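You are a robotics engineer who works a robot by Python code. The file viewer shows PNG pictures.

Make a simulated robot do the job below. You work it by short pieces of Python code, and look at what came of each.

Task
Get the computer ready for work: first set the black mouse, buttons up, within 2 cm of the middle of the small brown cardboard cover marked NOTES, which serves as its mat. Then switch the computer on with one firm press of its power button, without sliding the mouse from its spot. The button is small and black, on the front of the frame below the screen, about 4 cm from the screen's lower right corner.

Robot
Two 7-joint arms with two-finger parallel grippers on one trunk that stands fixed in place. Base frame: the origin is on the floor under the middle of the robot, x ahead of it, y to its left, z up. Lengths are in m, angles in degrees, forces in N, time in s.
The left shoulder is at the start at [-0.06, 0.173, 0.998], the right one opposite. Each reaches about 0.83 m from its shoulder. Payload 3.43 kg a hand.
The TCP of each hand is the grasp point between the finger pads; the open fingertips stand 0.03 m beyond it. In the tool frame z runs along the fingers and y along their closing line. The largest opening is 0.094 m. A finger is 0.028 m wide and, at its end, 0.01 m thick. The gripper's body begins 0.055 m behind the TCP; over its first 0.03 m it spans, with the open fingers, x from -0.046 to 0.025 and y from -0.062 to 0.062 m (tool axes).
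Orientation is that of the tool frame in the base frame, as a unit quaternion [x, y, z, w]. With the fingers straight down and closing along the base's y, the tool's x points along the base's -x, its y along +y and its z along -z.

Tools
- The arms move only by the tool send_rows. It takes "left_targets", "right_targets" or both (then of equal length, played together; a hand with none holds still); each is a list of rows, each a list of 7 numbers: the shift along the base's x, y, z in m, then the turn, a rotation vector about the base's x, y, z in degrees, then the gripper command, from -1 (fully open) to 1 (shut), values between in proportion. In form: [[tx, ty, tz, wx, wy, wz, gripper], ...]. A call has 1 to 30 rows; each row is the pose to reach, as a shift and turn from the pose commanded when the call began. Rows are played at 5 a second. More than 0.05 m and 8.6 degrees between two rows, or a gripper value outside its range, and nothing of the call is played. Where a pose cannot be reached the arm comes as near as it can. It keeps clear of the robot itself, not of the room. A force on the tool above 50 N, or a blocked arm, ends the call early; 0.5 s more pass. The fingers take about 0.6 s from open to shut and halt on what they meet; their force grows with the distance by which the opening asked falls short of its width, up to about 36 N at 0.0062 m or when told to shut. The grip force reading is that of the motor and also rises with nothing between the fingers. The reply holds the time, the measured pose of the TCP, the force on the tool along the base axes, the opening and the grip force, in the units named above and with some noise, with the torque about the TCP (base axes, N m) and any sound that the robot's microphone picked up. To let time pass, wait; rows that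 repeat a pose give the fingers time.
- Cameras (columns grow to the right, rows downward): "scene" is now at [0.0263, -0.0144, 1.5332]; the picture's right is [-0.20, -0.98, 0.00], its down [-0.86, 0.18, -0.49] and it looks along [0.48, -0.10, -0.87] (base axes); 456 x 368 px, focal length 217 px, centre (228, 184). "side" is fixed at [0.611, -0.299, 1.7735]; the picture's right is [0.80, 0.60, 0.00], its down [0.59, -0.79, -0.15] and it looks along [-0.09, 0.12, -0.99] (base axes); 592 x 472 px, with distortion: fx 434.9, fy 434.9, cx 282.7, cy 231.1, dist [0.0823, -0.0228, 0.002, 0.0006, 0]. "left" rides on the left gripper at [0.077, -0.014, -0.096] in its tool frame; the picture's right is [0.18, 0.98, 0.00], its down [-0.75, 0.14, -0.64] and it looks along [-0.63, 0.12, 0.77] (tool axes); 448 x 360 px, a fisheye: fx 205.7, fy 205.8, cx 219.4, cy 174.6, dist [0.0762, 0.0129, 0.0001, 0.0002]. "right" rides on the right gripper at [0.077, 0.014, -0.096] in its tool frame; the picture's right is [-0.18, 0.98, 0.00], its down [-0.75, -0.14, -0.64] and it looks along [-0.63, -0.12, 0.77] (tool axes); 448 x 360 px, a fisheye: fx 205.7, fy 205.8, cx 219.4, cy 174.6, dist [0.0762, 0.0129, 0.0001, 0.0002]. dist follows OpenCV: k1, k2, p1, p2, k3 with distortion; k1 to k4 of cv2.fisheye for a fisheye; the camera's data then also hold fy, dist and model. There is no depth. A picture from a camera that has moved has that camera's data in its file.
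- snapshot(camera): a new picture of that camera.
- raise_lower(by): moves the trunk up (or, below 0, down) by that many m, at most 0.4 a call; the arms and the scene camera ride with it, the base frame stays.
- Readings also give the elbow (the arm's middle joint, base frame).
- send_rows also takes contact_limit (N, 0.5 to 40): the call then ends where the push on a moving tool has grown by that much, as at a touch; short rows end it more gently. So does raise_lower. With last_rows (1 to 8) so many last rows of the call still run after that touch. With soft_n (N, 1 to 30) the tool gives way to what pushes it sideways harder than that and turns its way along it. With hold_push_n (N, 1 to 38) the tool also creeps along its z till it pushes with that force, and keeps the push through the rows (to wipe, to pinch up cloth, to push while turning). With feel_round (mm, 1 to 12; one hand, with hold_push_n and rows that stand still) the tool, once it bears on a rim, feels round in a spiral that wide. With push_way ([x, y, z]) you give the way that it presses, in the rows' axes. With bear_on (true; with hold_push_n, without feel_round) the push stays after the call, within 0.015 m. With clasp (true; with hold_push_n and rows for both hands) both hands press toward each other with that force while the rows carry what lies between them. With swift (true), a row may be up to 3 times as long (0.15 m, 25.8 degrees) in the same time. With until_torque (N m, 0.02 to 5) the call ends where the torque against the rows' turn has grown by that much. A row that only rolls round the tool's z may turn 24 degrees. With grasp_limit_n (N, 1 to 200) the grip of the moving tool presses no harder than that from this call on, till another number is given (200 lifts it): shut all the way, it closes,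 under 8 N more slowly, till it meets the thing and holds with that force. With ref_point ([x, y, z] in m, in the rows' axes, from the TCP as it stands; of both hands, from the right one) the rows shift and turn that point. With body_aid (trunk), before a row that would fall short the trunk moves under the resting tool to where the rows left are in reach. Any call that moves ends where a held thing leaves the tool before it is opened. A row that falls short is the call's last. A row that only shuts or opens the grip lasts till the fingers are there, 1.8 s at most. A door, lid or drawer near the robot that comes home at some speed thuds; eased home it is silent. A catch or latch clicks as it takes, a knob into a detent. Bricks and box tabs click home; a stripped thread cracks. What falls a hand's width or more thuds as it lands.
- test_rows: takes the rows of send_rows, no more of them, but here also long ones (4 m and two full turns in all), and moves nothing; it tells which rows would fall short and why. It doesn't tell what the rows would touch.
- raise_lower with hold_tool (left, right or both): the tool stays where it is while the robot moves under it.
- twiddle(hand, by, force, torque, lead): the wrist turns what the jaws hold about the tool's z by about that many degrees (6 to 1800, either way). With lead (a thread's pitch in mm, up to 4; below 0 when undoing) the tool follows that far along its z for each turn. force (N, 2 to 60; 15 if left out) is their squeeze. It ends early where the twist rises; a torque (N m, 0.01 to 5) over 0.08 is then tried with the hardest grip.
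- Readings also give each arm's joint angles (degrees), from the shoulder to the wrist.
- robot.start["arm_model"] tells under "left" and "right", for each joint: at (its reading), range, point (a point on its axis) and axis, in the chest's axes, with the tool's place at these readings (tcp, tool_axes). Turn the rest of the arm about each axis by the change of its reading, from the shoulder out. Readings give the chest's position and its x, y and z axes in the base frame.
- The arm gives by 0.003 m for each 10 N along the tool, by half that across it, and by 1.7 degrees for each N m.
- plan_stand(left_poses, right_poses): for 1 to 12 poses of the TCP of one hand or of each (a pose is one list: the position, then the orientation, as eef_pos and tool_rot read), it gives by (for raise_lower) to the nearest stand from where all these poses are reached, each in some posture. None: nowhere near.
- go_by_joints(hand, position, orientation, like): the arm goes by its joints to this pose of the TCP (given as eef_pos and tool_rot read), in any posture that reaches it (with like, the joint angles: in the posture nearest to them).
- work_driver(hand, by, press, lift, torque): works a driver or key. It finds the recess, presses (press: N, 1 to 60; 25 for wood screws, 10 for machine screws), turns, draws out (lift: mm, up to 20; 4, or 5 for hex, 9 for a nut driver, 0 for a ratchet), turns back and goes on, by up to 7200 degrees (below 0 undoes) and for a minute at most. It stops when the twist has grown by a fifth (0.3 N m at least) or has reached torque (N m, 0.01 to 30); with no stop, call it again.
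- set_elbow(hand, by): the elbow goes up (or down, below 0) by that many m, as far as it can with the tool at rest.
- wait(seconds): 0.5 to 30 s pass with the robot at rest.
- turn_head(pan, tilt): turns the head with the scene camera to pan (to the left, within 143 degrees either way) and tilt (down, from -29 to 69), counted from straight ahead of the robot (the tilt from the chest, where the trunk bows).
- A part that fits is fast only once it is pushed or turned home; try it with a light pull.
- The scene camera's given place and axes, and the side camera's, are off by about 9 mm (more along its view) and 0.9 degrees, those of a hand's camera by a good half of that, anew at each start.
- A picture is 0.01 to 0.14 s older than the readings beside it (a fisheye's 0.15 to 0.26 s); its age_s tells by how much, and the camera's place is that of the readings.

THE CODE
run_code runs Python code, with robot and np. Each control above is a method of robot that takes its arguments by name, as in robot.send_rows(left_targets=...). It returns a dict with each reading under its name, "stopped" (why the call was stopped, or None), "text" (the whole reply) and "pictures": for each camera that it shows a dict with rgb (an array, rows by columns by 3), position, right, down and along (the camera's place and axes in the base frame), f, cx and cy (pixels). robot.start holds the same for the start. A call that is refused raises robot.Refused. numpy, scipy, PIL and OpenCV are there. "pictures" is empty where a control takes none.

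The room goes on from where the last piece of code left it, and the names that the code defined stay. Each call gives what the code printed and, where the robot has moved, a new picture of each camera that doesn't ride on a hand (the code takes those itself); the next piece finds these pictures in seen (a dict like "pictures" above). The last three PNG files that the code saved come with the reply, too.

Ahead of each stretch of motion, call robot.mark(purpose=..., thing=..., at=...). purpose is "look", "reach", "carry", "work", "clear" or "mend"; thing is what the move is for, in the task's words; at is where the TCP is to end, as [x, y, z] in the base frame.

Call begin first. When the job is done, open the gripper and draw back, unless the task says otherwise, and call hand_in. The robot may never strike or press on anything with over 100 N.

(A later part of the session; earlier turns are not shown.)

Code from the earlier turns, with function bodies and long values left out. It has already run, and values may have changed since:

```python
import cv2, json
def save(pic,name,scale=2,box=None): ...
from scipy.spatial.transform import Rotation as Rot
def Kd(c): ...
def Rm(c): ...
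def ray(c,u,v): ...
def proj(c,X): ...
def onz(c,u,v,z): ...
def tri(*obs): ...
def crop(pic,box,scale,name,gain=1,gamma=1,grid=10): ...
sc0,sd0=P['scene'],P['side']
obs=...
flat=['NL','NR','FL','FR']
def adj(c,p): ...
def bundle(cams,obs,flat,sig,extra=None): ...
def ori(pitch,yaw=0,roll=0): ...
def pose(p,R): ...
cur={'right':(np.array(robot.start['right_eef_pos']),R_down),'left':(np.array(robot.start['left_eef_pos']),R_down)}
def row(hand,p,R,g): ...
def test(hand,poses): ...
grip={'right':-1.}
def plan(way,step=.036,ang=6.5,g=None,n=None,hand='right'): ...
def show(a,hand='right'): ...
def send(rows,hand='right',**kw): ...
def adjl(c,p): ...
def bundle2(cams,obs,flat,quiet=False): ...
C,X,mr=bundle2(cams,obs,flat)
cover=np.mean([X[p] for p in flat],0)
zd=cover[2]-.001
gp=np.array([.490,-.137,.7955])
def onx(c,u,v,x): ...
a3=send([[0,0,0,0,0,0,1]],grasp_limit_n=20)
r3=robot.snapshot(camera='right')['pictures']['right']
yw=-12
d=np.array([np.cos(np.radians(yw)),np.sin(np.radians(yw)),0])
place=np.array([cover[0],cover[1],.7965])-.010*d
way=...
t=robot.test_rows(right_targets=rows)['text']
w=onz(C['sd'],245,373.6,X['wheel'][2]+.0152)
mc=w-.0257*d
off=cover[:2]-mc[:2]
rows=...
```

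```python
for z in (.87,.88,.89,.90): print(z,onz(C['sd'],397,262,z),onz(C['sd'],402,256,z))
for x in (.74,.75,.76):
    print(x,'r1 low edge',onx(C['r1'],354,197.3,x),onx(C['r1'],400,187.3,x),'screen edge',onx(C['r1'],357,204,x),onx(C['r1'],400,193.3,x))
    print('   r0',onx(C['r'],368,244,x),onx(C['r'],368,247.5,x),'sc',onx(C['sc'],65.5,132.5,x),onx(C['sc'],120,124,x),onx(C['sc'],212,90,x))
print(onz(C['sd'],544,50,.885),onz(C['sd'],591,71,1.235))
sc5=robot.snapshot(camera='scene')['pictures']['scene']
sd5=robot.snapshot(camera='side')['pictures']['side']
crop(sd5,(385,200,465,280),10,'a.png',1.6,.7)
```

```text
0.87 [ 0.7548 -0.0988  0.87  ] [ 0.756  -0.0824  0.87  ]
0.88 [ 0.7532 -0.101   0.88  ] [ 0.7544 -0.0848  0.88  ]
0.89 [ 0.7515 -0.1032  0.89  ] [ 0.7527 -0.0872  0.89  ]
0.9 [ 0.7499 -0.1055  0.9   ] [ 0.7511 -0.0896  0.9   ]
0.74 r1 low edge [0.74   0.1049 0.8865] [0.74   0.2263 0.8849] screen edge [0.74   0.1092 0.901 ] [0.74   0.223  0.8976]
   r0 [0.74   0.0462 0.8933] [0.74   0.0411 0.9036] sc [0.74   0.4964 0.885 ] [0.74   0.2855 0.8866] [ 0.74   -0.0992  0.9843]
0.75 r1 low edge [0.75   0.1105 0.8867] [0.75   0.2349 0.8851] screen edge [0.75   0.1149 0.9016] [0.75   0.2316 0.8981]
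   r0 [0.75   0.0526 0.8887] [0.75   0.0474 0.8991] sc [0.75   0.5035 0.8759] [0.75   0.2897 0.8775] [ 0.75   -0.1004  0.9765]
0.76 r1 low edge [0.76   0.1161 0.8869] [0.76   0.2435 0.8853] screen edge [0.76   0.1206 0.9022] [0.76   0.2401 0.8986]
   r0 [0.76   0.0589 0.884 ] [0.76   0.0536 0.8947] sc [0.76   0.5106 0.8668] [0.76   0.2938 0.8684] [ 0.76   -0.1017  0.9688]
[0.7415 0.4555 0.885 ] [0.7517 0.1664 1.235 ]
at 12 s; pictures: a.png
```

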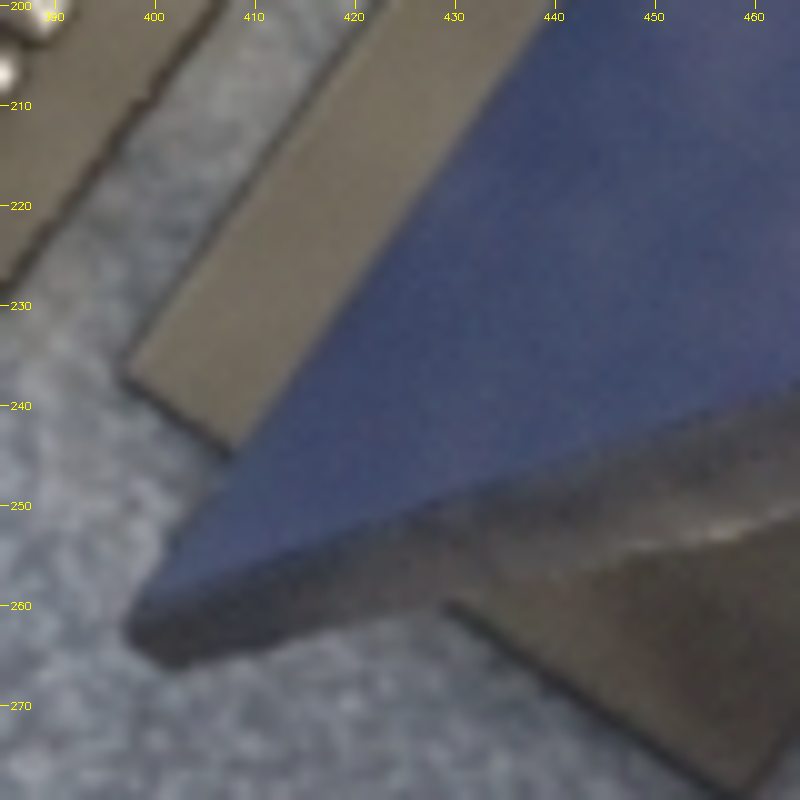

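```python
p0=cur['right'][0].copy()
up=p0+np.array([-.018,.004,.062])
robot.mark(purpose='clear',thing='black mouse',at=up.tolist())
grip['right']=-.8
rows=[[0,0,0,0,0,0,-.8]]+plan([(up,ori(42,-11))],step=.022)
a6=send(rows)
look=np.array([.665,-.064,.918])
rows=plan([((.605,-.36,.895),ori(52,-7)),((.64,-.16,.918),ori(68,0)),(look,ori(75,2))],g=1,step=.036)
t=robot.test_rows(right_targets=rows)['text']; print(len(rows),t)
s6=robot.snapshot(camera='side')['pictures']['side']
w=None
if 'every' in t and a6['stopped'] is None and a6['right_width']>.075:
    robot.mark(purpose='reach',thing='power button',at=[.70,-.062,.888])
    a7=send(rows)
    r7=robot.snapshot(camera='right')['pictures']['right']
    s7=robot.snapshot(camera='side')['pictures']['side']
    crop(r7,(0,0,448,360),3,'a.png',1.2,.7,20)
    crop(r7,(150,70,290,170),8,'c.png',1.5,.6)
    crop(s7,(170,290,310,430),6,'b.png',1.2,.7)
```

```text
t 13.4 stopped None
  eef_pos [0.5879, -0.4659, 0.8586]
  tool_rot [0.089, 0.931, -0.034, 0.354]
  contact_force [-1.1, -0.8, -0.5]
  ft_torque [0.03, 0.01, 0.03]
  width 0.0845
  grasp_force 0.1
  joint angles [2.1, 52.6, -49.3, 56.9, -115.1, -32.6, 124.2]
  elbow [0.2271, -0.2706, 1.1124]
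 other [("right joints allow a turn about the tool's z of", [50.0, -320.0]), ('trunk travel left (down, up)', [-0.275, 0.06]), ('chest position', [-0.0895, -0.0004, 1.0032]), ('chest axes', [[0.9891, 0.0, -0.1472], [0.0, 1.0, 0.0001], [0.1472, -0.0001, 0.9891]]), ('head pan, tilt', [-11.6, 60.9])]
13 every row is in reach
t 18.4 stopped None
  eef_pos [0.6644, -0.0645, 0.9171]
  tool_rot [-0.016, 0.794, 0.01, 0.607]
  contact_force [-1.5, 0.1, -0.3]
  ft_torque [0.02, 0.02, 0.01]
  width 0.0
  grasp_force 0.0
  joint angles [-23.1, 54.3, -18.8, 74.5, 20.6, -28.8, -22.1]
  elbow [0.2233, -0.1344, 1.1427]
 other [("right joints allow a turn about the tool's z of", [330.0, 0.0]), ('trunk travel left (down, up)', [-0.275, 0.06]), ('chest position', [-0.0895, -0.0005, 1.0033]), ('chest axes', [[0.9891, 0.0, -0.147], [0.0, 1.0, 0.0002], [0.147, -0.0002, 0.9891]]), ('head pan, tilt', [-11.6, 60.9])]
at 18 s; pictures: scene, side, a.png, c.png, b.png
```

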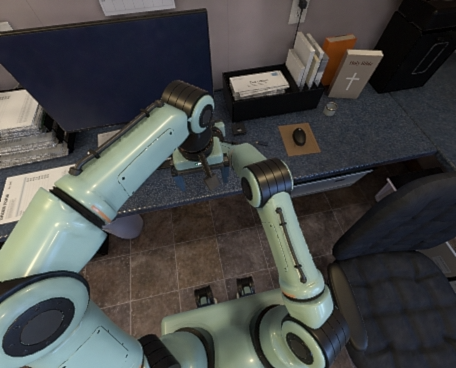

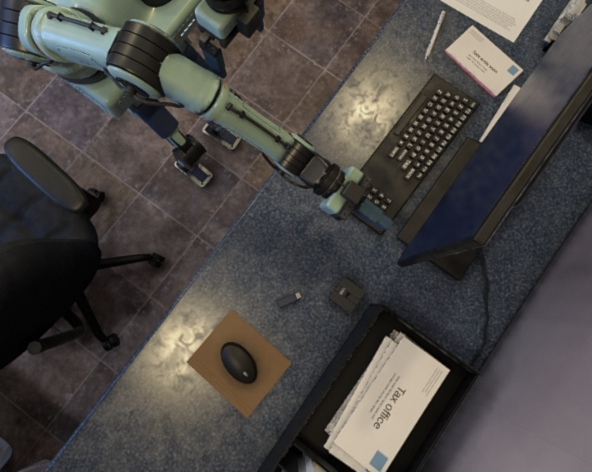

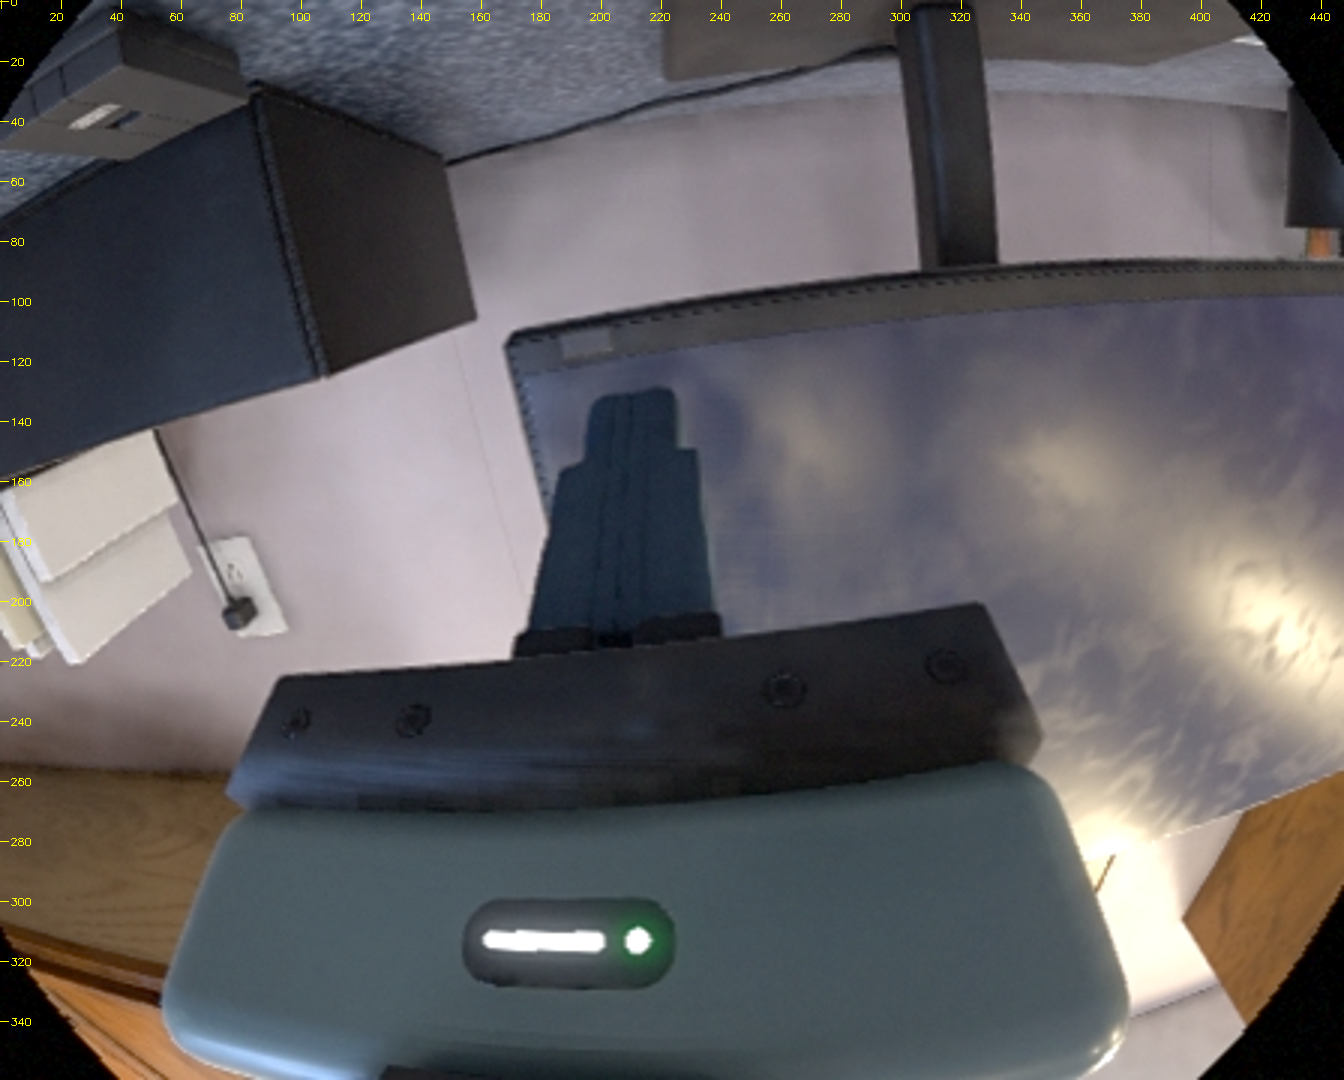

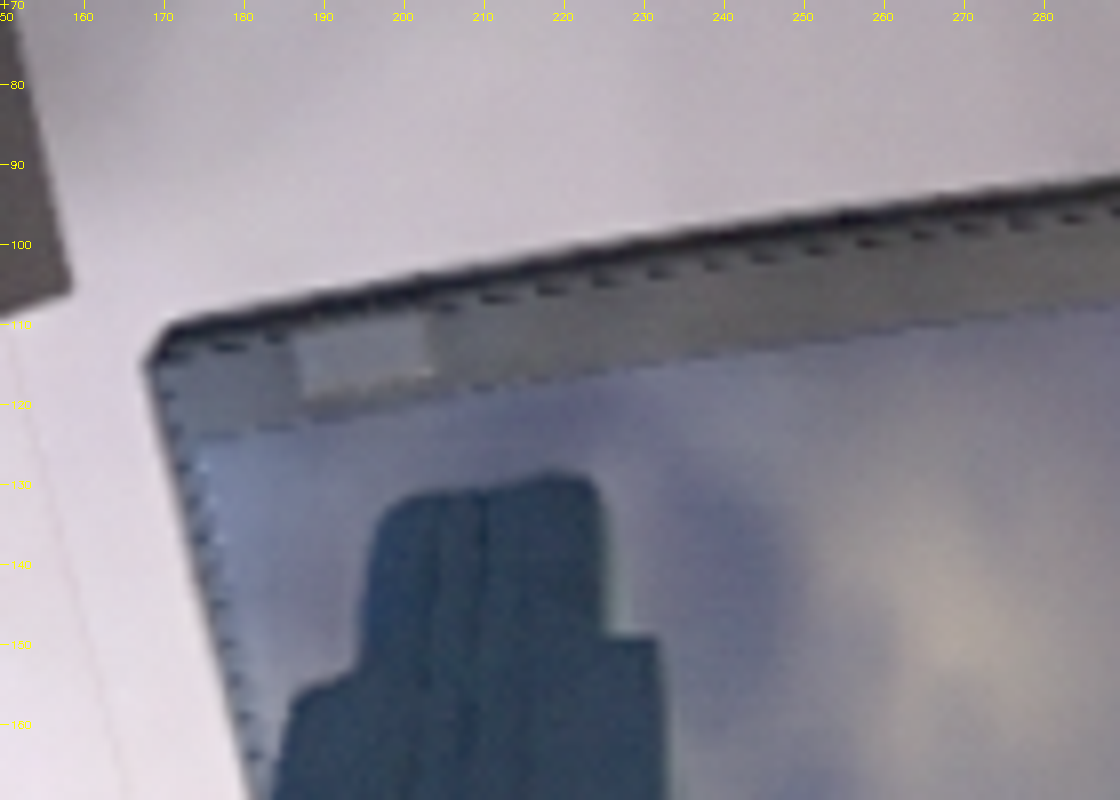

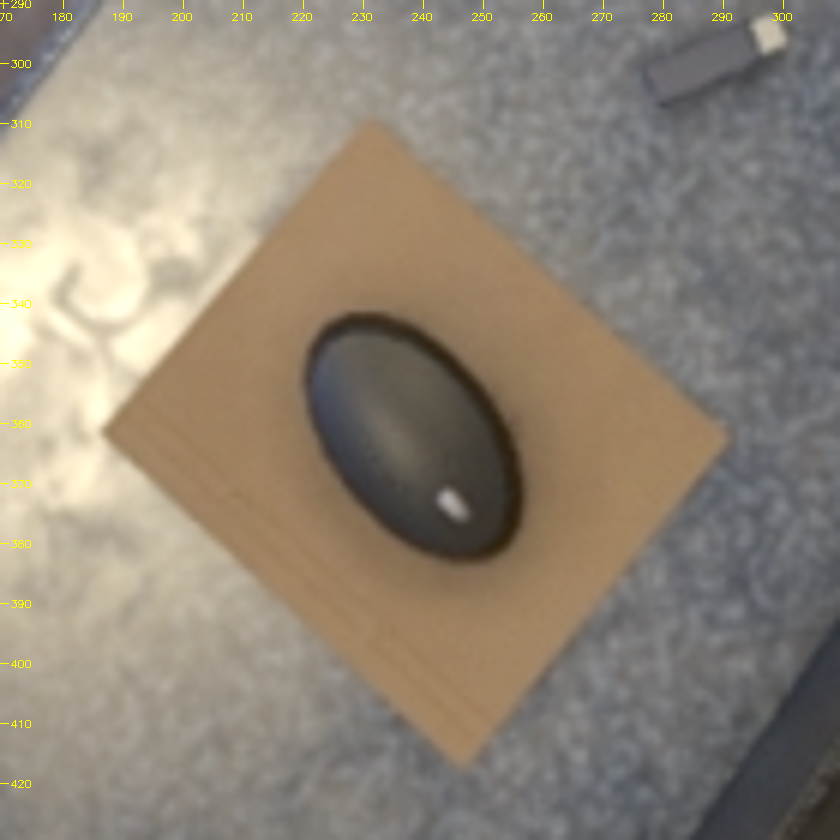

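```python
ims=[robot.snapshot(camera='right')['pictures']['right'] for i in range(12)]
r8=dict(ims[-1]); r8['rgb']=np.mean([np.asarray(i['rgb']).astype(float) for i in ims],0)
crop(r8,(160,92,250,142),14,'a.png',2.6,.9,5)
crop(r8,(160,70,448,135),5,'b.png',2.6,.9,10)
c8=adjl(r8,mr)
print('corner',tri((c8,168,113.5),(C['sd'],397,262.5)))
for x in(.745,.75,.755):
    print(x,[onx(c8,*uv,x) for uv in[(168,113.5),(186,111.5),(203,109),(187.5,119.5),(204,116.5),(195,114),(197,120.5)]])
print({k:robot.snapshot(camera='right').get(k) for k in('time_s',)})
print(a7['left_eef_pos'],a7['left_contact_force'])
```

```text
corner (array([ 0.7527, -0.1046,  0.8831]), [0.0021, 0.0021])
0.745 [array([ 0.745 , -0.1046,  0.882 ]), array([ 0.745 , -0.0866,  0.8835]), array([ 0.745 , -0.0698,  0.8842]), array([ 0.745 , -0.0868,  0.8916]), array([ 0.745 , -0.0702,  0.8916]), array([ 0.745 , -0.0784,  0.8876]), array([ 0.745 , -0.0777,  0.8943])]
0.75 [array([ 0.75  , -0.106 ,  0.8824]), array([ 0.75  , -0.0875,  0.884 ]), array([ 0.75  , -0.0702,  0.8847]), array([ 0.75  , -0.0876,  0.8922]), array([ 0.75  , -0.0706,  0.8923]), array([ 0.75  , -0.0791,  0.8882]), array([ 0.75  , -0.0784,  0.895 ])]
0.755 [array([ 0.755 , -0.1073,  0.8828]), array([ 0.755 , -0.0883,  0.8845]), array([ 0.755 , -0.0707,  0.8852]), array([ 0.755 , -0.0885,  0.8929]), array([ 0.755 , -0.0711,  0.8929]), array([ 0.755 , -0.0797,  0.8887]), array([ 0.755 , -0.079 ,  0.8957])]
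{'time_s': None}
[0.2976, -0.0058, 1.1019] [-0.4, -0.5, -0.2]
at 18 s; pictures: a.png, b.png
```

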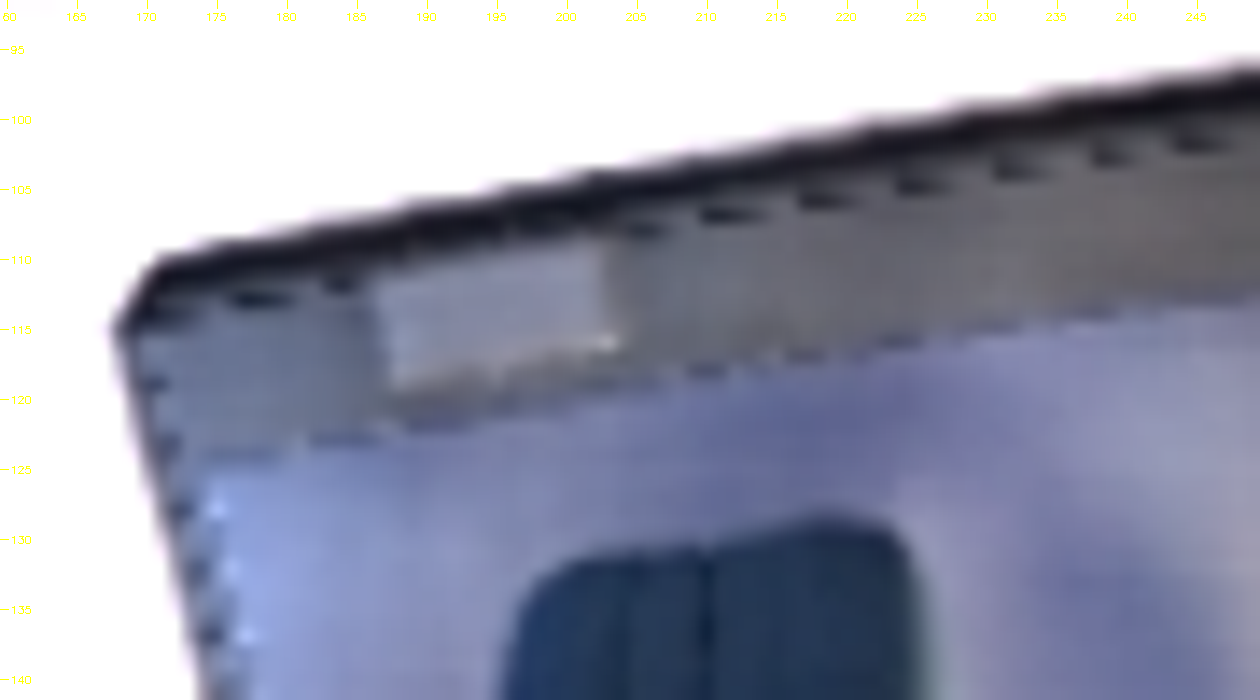

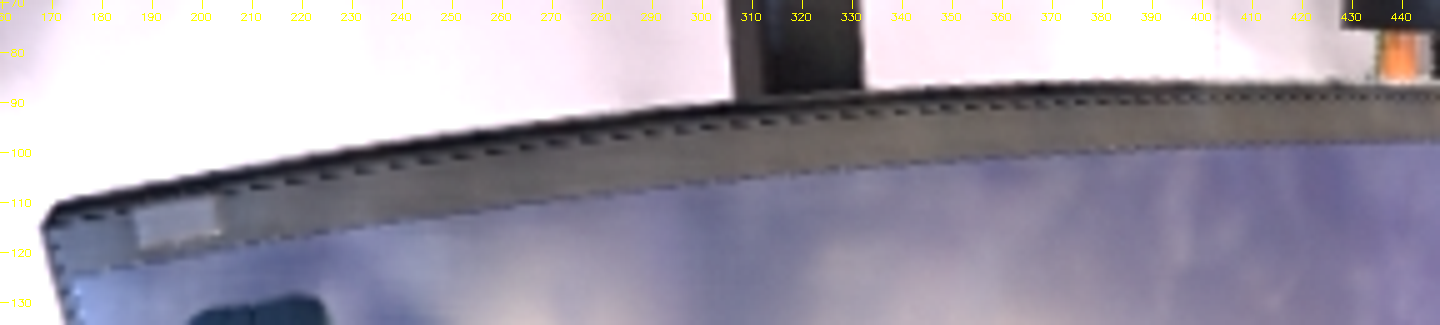

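```python
Rt=Rot.from_quat(a7['right_tool_rot']); pt=np.array(a7['right_eef_pos'])
print('tip proj',proj(c8,pt+Rt.apply([.014,0,.03])),proj(c8,pt+Rt.apply([.014,.01,.028])),proj(c8,pt+Rt.apply([.014,-.01,.028])))
btn=np.array([.750,-.079,.8883])
Rp=ori(78,2)
edge=np.array([-.013,0,.03])
tcp_touch=btn-Rp.apply(edge)
near=tcp_touch-[.013,0,0]
print(tcp_touch,near,test('right',[(near,Rp),(tcp_touch+[.01,0,0],Rp)])['text'])
robot.mark(purpose='reach',thing='power button',at=near.tolist())
rows=plan([(near,Rp)],step=.016)
a9=send(rows)
ims=[robot.snapshot(camera='right')['pictures']['right'] for i in range(8)]
r9=dict(ims[-1]); r9['rgb']=np.mean([np.asarray(i['rgb']).astype(float) for i in ims],0)
crop(r9,(150,100,290,200),8,'a.png',2.0,.8,10)
ims=[robot.snapshot(camera='side')['pictures']['side'] for i in range(8)]
s9=dict(ims[-1]); s9['rgb']=np.mean([np.asarray(i['rgb']).astype(float) for i in ims],0)
crop(s9,(360,210,440,280),12,'b.png',1.8,.7,5)
```

```text
tip proj [208.737  131.7378] [222.4145 130.8318] [195.1141 135.3192]
[ 0.718  -0.0801  0.8818] [ 0.705  -0.0801  0.8818] every row is in reach
t 20.0 stopped None
  eef_pos [0.7051, -0.0791, 0.8822]
  tool_rot [-0.017, 0.779, 0.01, 0.627]
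  contact_force [-0.2, -0.2, -0.4]
  ft_torque [0.03, 0.02, 0.0]
  width 0.0
  grasp_force 0.0
  joint angles [-16.2, 64.6, -16.4, 59.0, 15.2, -27.1, -18.8]
  elbow [0.2524, -0.1414, 1.0794]
 other [("right joints allow a turn about the tool's z of", [330.0, -10.0]), ('trunk travel left (down, up)', [-0.275, 0.06]), ('chest position', [-0.0895, -0.0003, 1.0033]), ('chest axes', [[0.9891, 0.0, -0.1471], [0.0, 1.0, 0.0], [0.1471, 0.0, 0.9891]]), ('head pan, tilt', [-11.6, 60.9])]
at 20 s; pictures: scene, side, a.png, b.png
```

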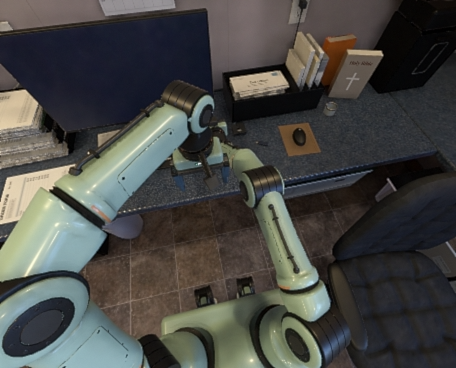

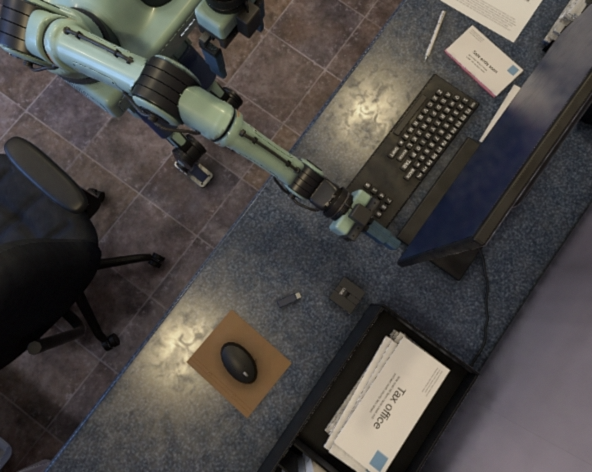

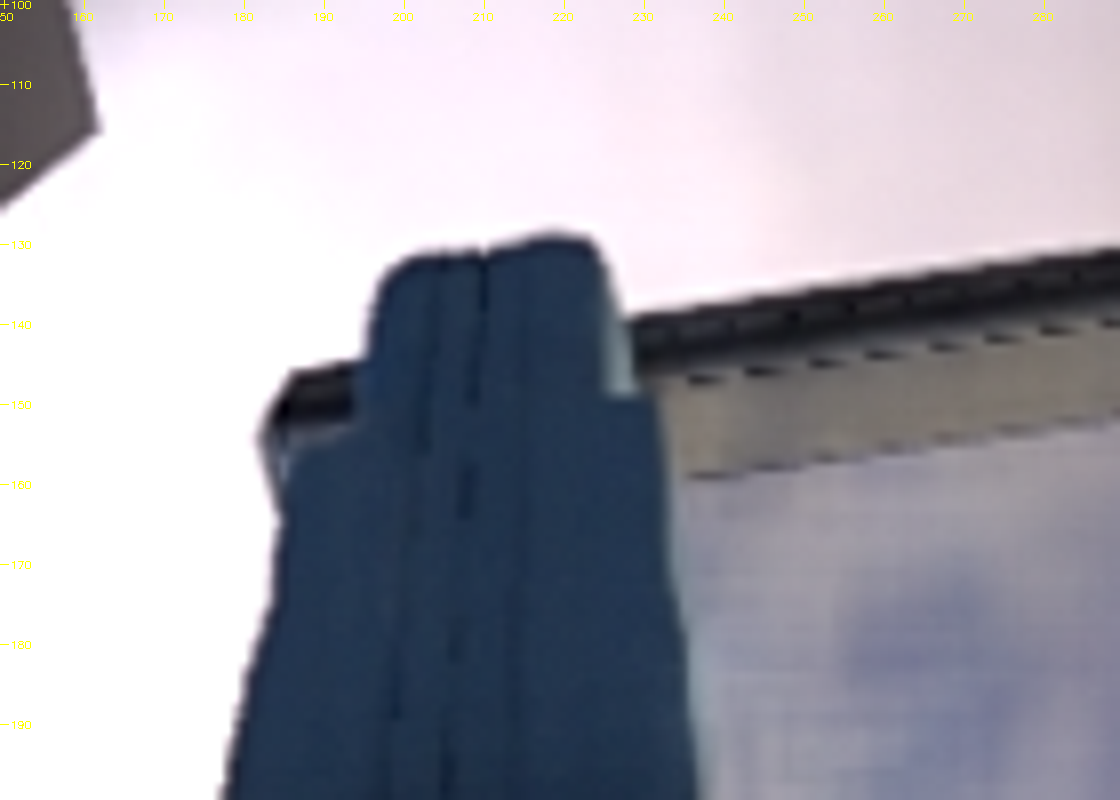

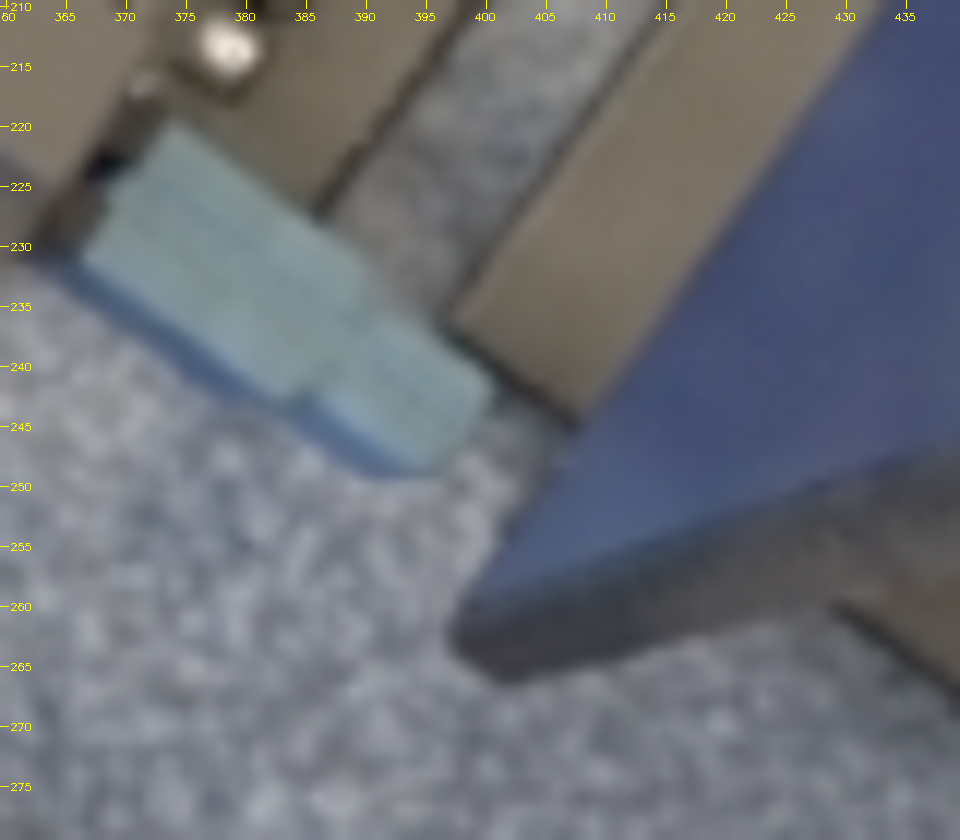

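```python
c9=adjl(r9,mr)
print('corner',tri((c8,168,114.3),(c9,182,154)), 'rear',tri((c8,171,110.3),(c9,186,146)))
for x in(.75,.753,.756): print(x,onx(c9,182,154,x),onx(c8,168,114.3,x),'| screen edge',onx(c9,240,158.7,x),onx(c8,215,118,x),'| low',onx(c9,240,146.6,x),onx(c8,215,106.3,x))
pt=np.array(a9['right_eef_pos']);Rt=Rot.from_quat(a9['right_tool_rot'])
print('edge',pt+Rt.apply(edge),'side sees tip',onz(C['sd'],398.4,245.3,.889),'corner',onz(C['sd'],396.8,262,.883),'bump',onz(C['sd'],402.7,251.5,.888))
```

```text
corner (array([ 0.7533, -0.1076,  0.8835]), [0.0006, 0.0006]) rear (array([ 0.7656, -0.1058,  0.881 ]), [0.0002, 0.0002])
0.75 [ 0.75   -0.1074  0.8824] [ 0.75   -0.1062  0.8832] | screen edge [ 0.75   -0.0587  0.8954] [ 0.75   -0.0601  0.8956] | low [ 0.75   -0.0573  0.8843] [ 0.75   -0.0581  0.8841]
0.753 [ 0.753  -0.1081  0.8835] [ 0.753  -0.1069  0.8834] | screen edge [ 0.753  -0.0585  0.8967] [ 0.753  -0.0602  0.8961] | low [ 0.753  -0.0571  0.8854] [ 0.753  -0.0582  0.8844]
0.756 [ 0.756  -0.1089  0.8846] [ 0.756  -0.1077  0.8837] | screen edge [ 0.756  -0.0584  0.898 ] [ 0.756  -0.0603  0.8965] | low [ 0.756  -0.057   0.8865] [ 0.756  -0.0583  0.8846]
edge [ 0.7372 -0.0778  0.8885] side sees tip [ 0.7349 -0.0732  0.889 ] corner [ 0.7524 -0.1019  0.883 ] bump [ 0.7491 -0.0783  0.888 ]
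at 20 s; pictures: none, as the robot has not moved
```

```python
xs=[.003,.006,.0085,.0105]+list(np.arange(.0115,.0226,.001))
rows=[[float(x),-.002*min(1,(i+1)/3),.0003,0,0,0,1] for i,x in enumerate(xs)]
xe=xs[-1]
rows+=[[float(xe-b),-.002,.0003+z,0,0,0,1] for b,z in((.008,0),(.022,.001),(.035,.004))]
robot.mark(purpose='work',thing='power button',at=[.721,-.081,.8825])
a10=send(rows,contact_limit=8,last_rows=3)
print(a10['text'])
r10=robot.snapshot(camera='right')['pictures']['right']
crop(r10,(0,0,448,360),3,'a.png',1.1,.8,20)
```

```text
t 23.8 stopped None
  eef_pos [0.683, -0.0813, 0.886]
  tool_rot [-0.017, 0.778, 0.011, 0.628]
  contact_force [-0.1, 0.1, -0.3]
  ft_torque [-0.02, 0.02, 0.0]
  width 0.0
  grasp_force 0.1
  joint angles [-17.2, 60.2, -15.9, 68.2, 13.5, -31.9, -17.7]
  elbow [0.247, -0.1465, 1.1033]
 other [("right joints allow a turn about the tool's z of", [330.0, -20.0]), ('a touch in row 11; it went on from row 17', ''), ('trunk travel left (down, up)', [-0.275, 0.06]), ('chest position', [-0.0896, -0.0003, 1.0033]), ('chest axes', [[0.9891, 0.0, -0.147], [0.0, 1.0, 0.0], [0.147, 0.0, 0.9891]]), ('head pan, tilt', [-11.6, 60.9]), ('heard', 'click')]
time_s: 23.8
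left_eef_pos: [0.2976, -0.0056, 1.1019]
left_tool_rot: [0.0, 1.0, 0.0, 0.0]
left_contact_force: [0.8, 0.0, 0.1]
left_ft_torque: [0.01, -0.01, 0.03]
left_width: 0.094
left_grasp_force: 0.1
left_joint angles: [-47.6, 16.5, -5.4, 85.0, -19.0, 86.2, 43.4]
left_elbow: [0.0733, 0.1908, 1.2954]
right_eef_pos: [0.683, -0.0813, 0.886]
right_tool_rot: [-0.017, 0.778, 0.011, 0.628]
right_contact_force: [-0.1, 0.1, -0.3]
right_ft_torque: [-0.02, 0.02, 0.0]
right_width: 0.0
right_grasp_force: 0.1
right_joint angles: [-17.2, 60.2, -15.9, 68.2, 13.5, -31.9, -17.7]
right_elbow: [0.247, -0.1465, 1.1033]
right joints allow a turn about the tool's z of: [330.0, -20.0]
a touch in row 11; it went on from row 17
trunk travel left (down, up): [-0.275, 0.06]
chest position: [-0.0896, -0.0003, 1.0033]
chest axes: [[0.9891, 0.0, -0.147], [0.0, 1.0, 0.0], [0.147, 0.0, 0.9891]]
head pan, tilt: [-11.6, 60.9]
heard: click
at 24 s; pictures: scene, side, a.png
```

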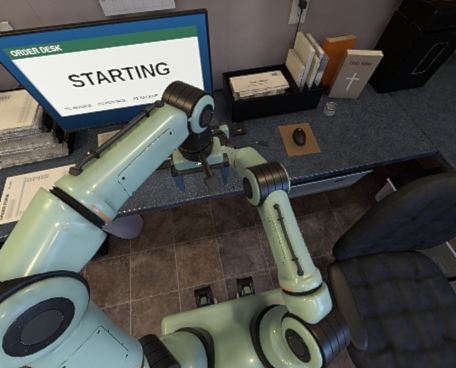

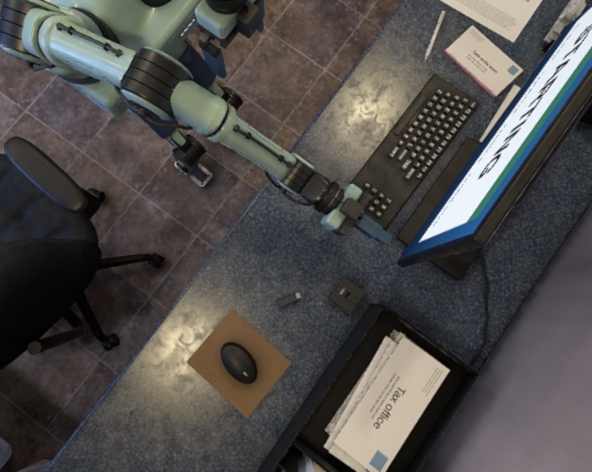

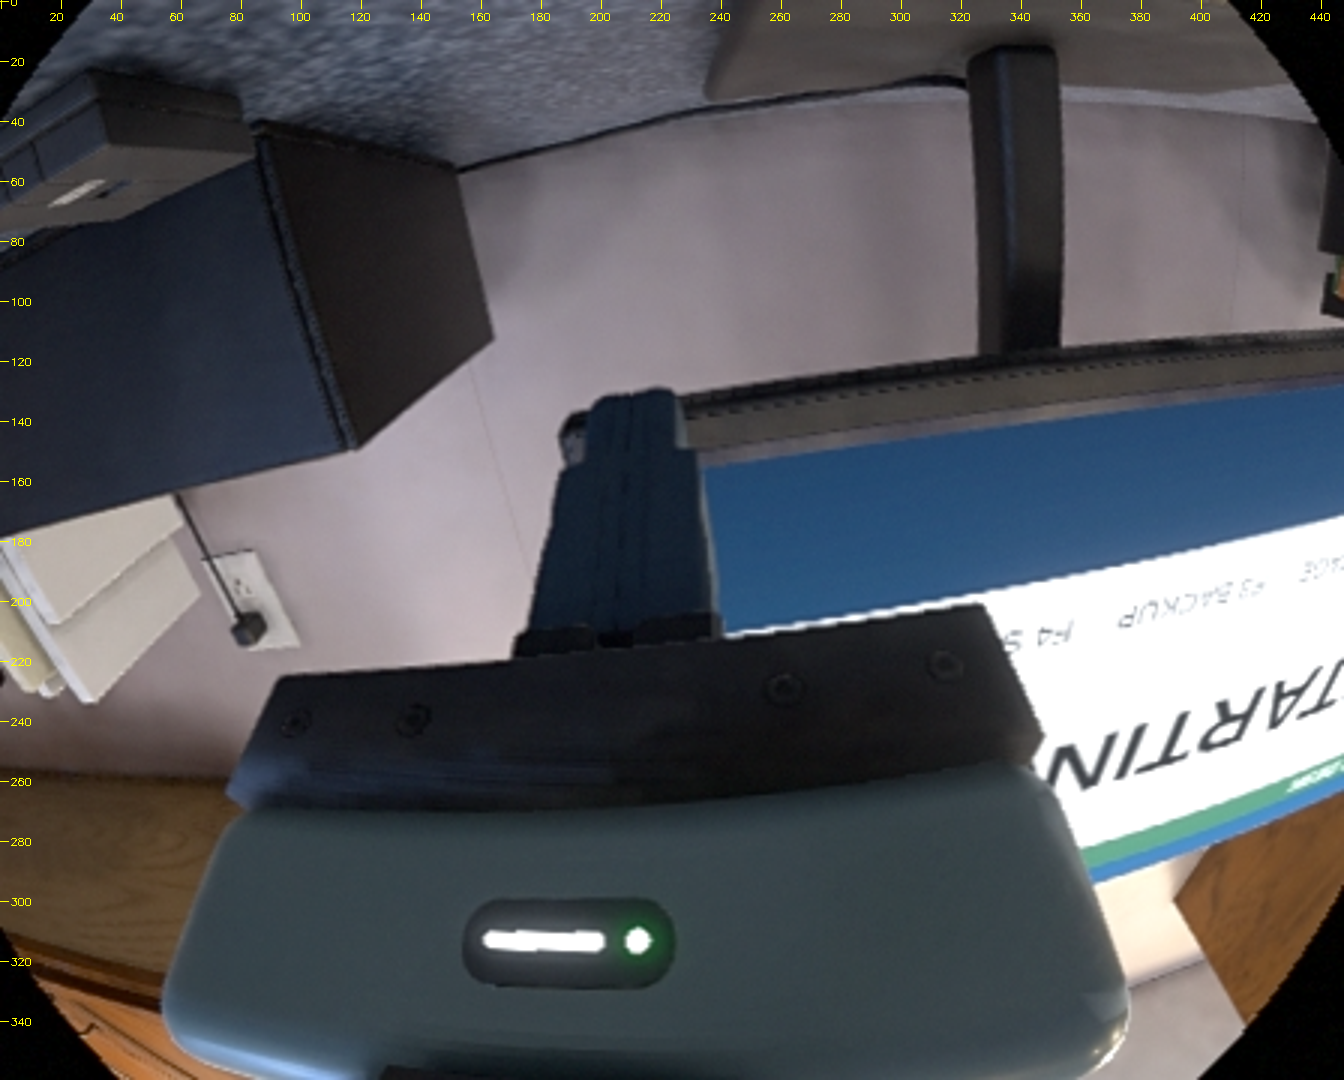

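```python
cur['right']=(np.array(a10['right_eef_pos']),Rot.from_quat(a10['right_tool_rot']))
end=np.array([.585,-.165,.935])
rows=plan([(end,ori(68,0))],g=-1,step=.03)
t=robot.test_rows(right_targets=rows)['text']; print(len(rows),t)
if 'every' in t:
    robot.mark(purpose='clear',thing='power button',at=end.tolist())
    a11=send(rows)
    s11=robot.snapshot(camera='side')['pictures']['side']
    a=np.asarray(s11['rgb']).astype(np.float32)
    big=cv2.resize(a[335:390,212:265],None,fx=8,fy=8,interpolation=cv2.INTER_CUBIC)
    cs,_=cv2.findContours((big[...,0]<60).astype(np.uint8),cv2.RETR_EXTERNAL,cv2.CHAIN_APPROX_NONE)
    (u,v),ax,an=cv2.fitEllipse(cv2.convexHull(max(cs,key=cv2.contourArea)))
    m=onz(C['sd'],212+(u+.5)/8-.5,335+(v+.5)/8-.5,zd+.008)
    cv_=np.mean([onz(C['sd'],*obs[p]['sd'],cover[2]) for p in flat],0)
    print('mouse',m,'cover',cv_,'off',np.linalg.norm(m[:2]-cv_[:2]),ax)
    save({'rgb':np.hstack([sd0['rgb'],s11['rgb']])},'a.png',1)
```

```text
6 every row is in reach
t 25.4 stopped None
  eef_pos [0.5848, -0.1649, 0.9342]
  tool_rot [0.001, 0.829, -0.001, 0.56]
  contact_force [-0.5, -0.3, 0.6]
  ft_torque [0.01, 0.01, -0.01]
  width 0.0941
  grasp_force 0.1
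  joint angles [-18.0, 34.6, -18.2, 99.8, 10.5, -29.7, -18.1]
  elbow [0.1782, -0.2074, 1.2119]
 other [("right joints allow a turn about the tool's z of", [330.0, -110.0]), ('trunk travel left (down, up)', [-0.275, 0.06]), ('chest position', [-0.0895, -0.0003, 1.0033]), ('chest axes', [[0.9891, 0.0, -0.1471], [0.0, 1.0, 0.0], [0.1471, 0.0, 0.9891]]), ('head pan, tilt', [-11.6, 60.9])]
mouse [ 0.6155 -0.4693  0.7661] cover [ 0.6144 -0.4686  0.7591] off 0.001324279734159574 (233.8536376953125, 385.03900146484375)
at 25 s; pictures: scene, side, a.png
```

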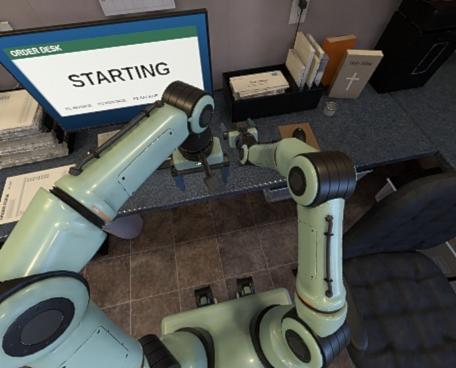

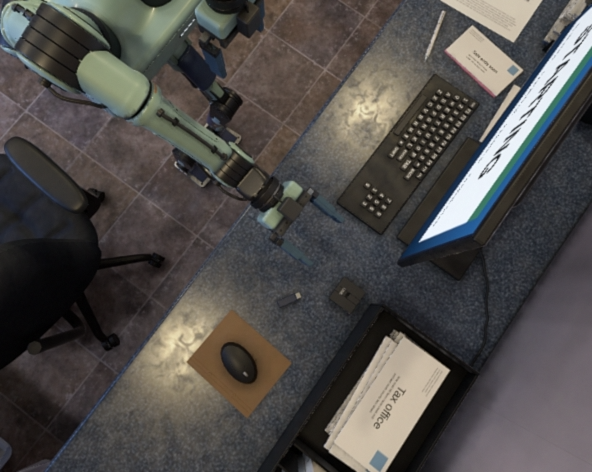

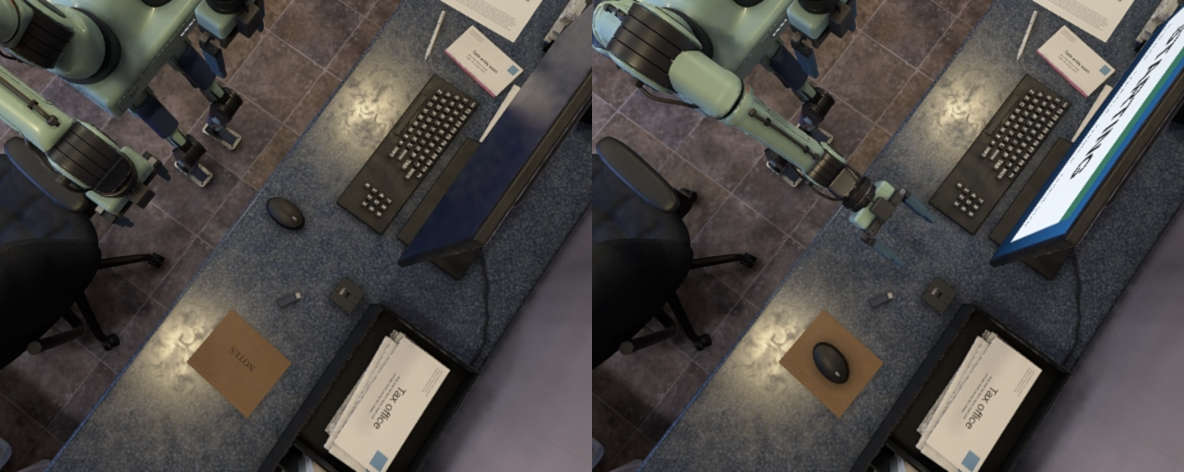

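Request:
hand_in()

```text
Handed in.
```

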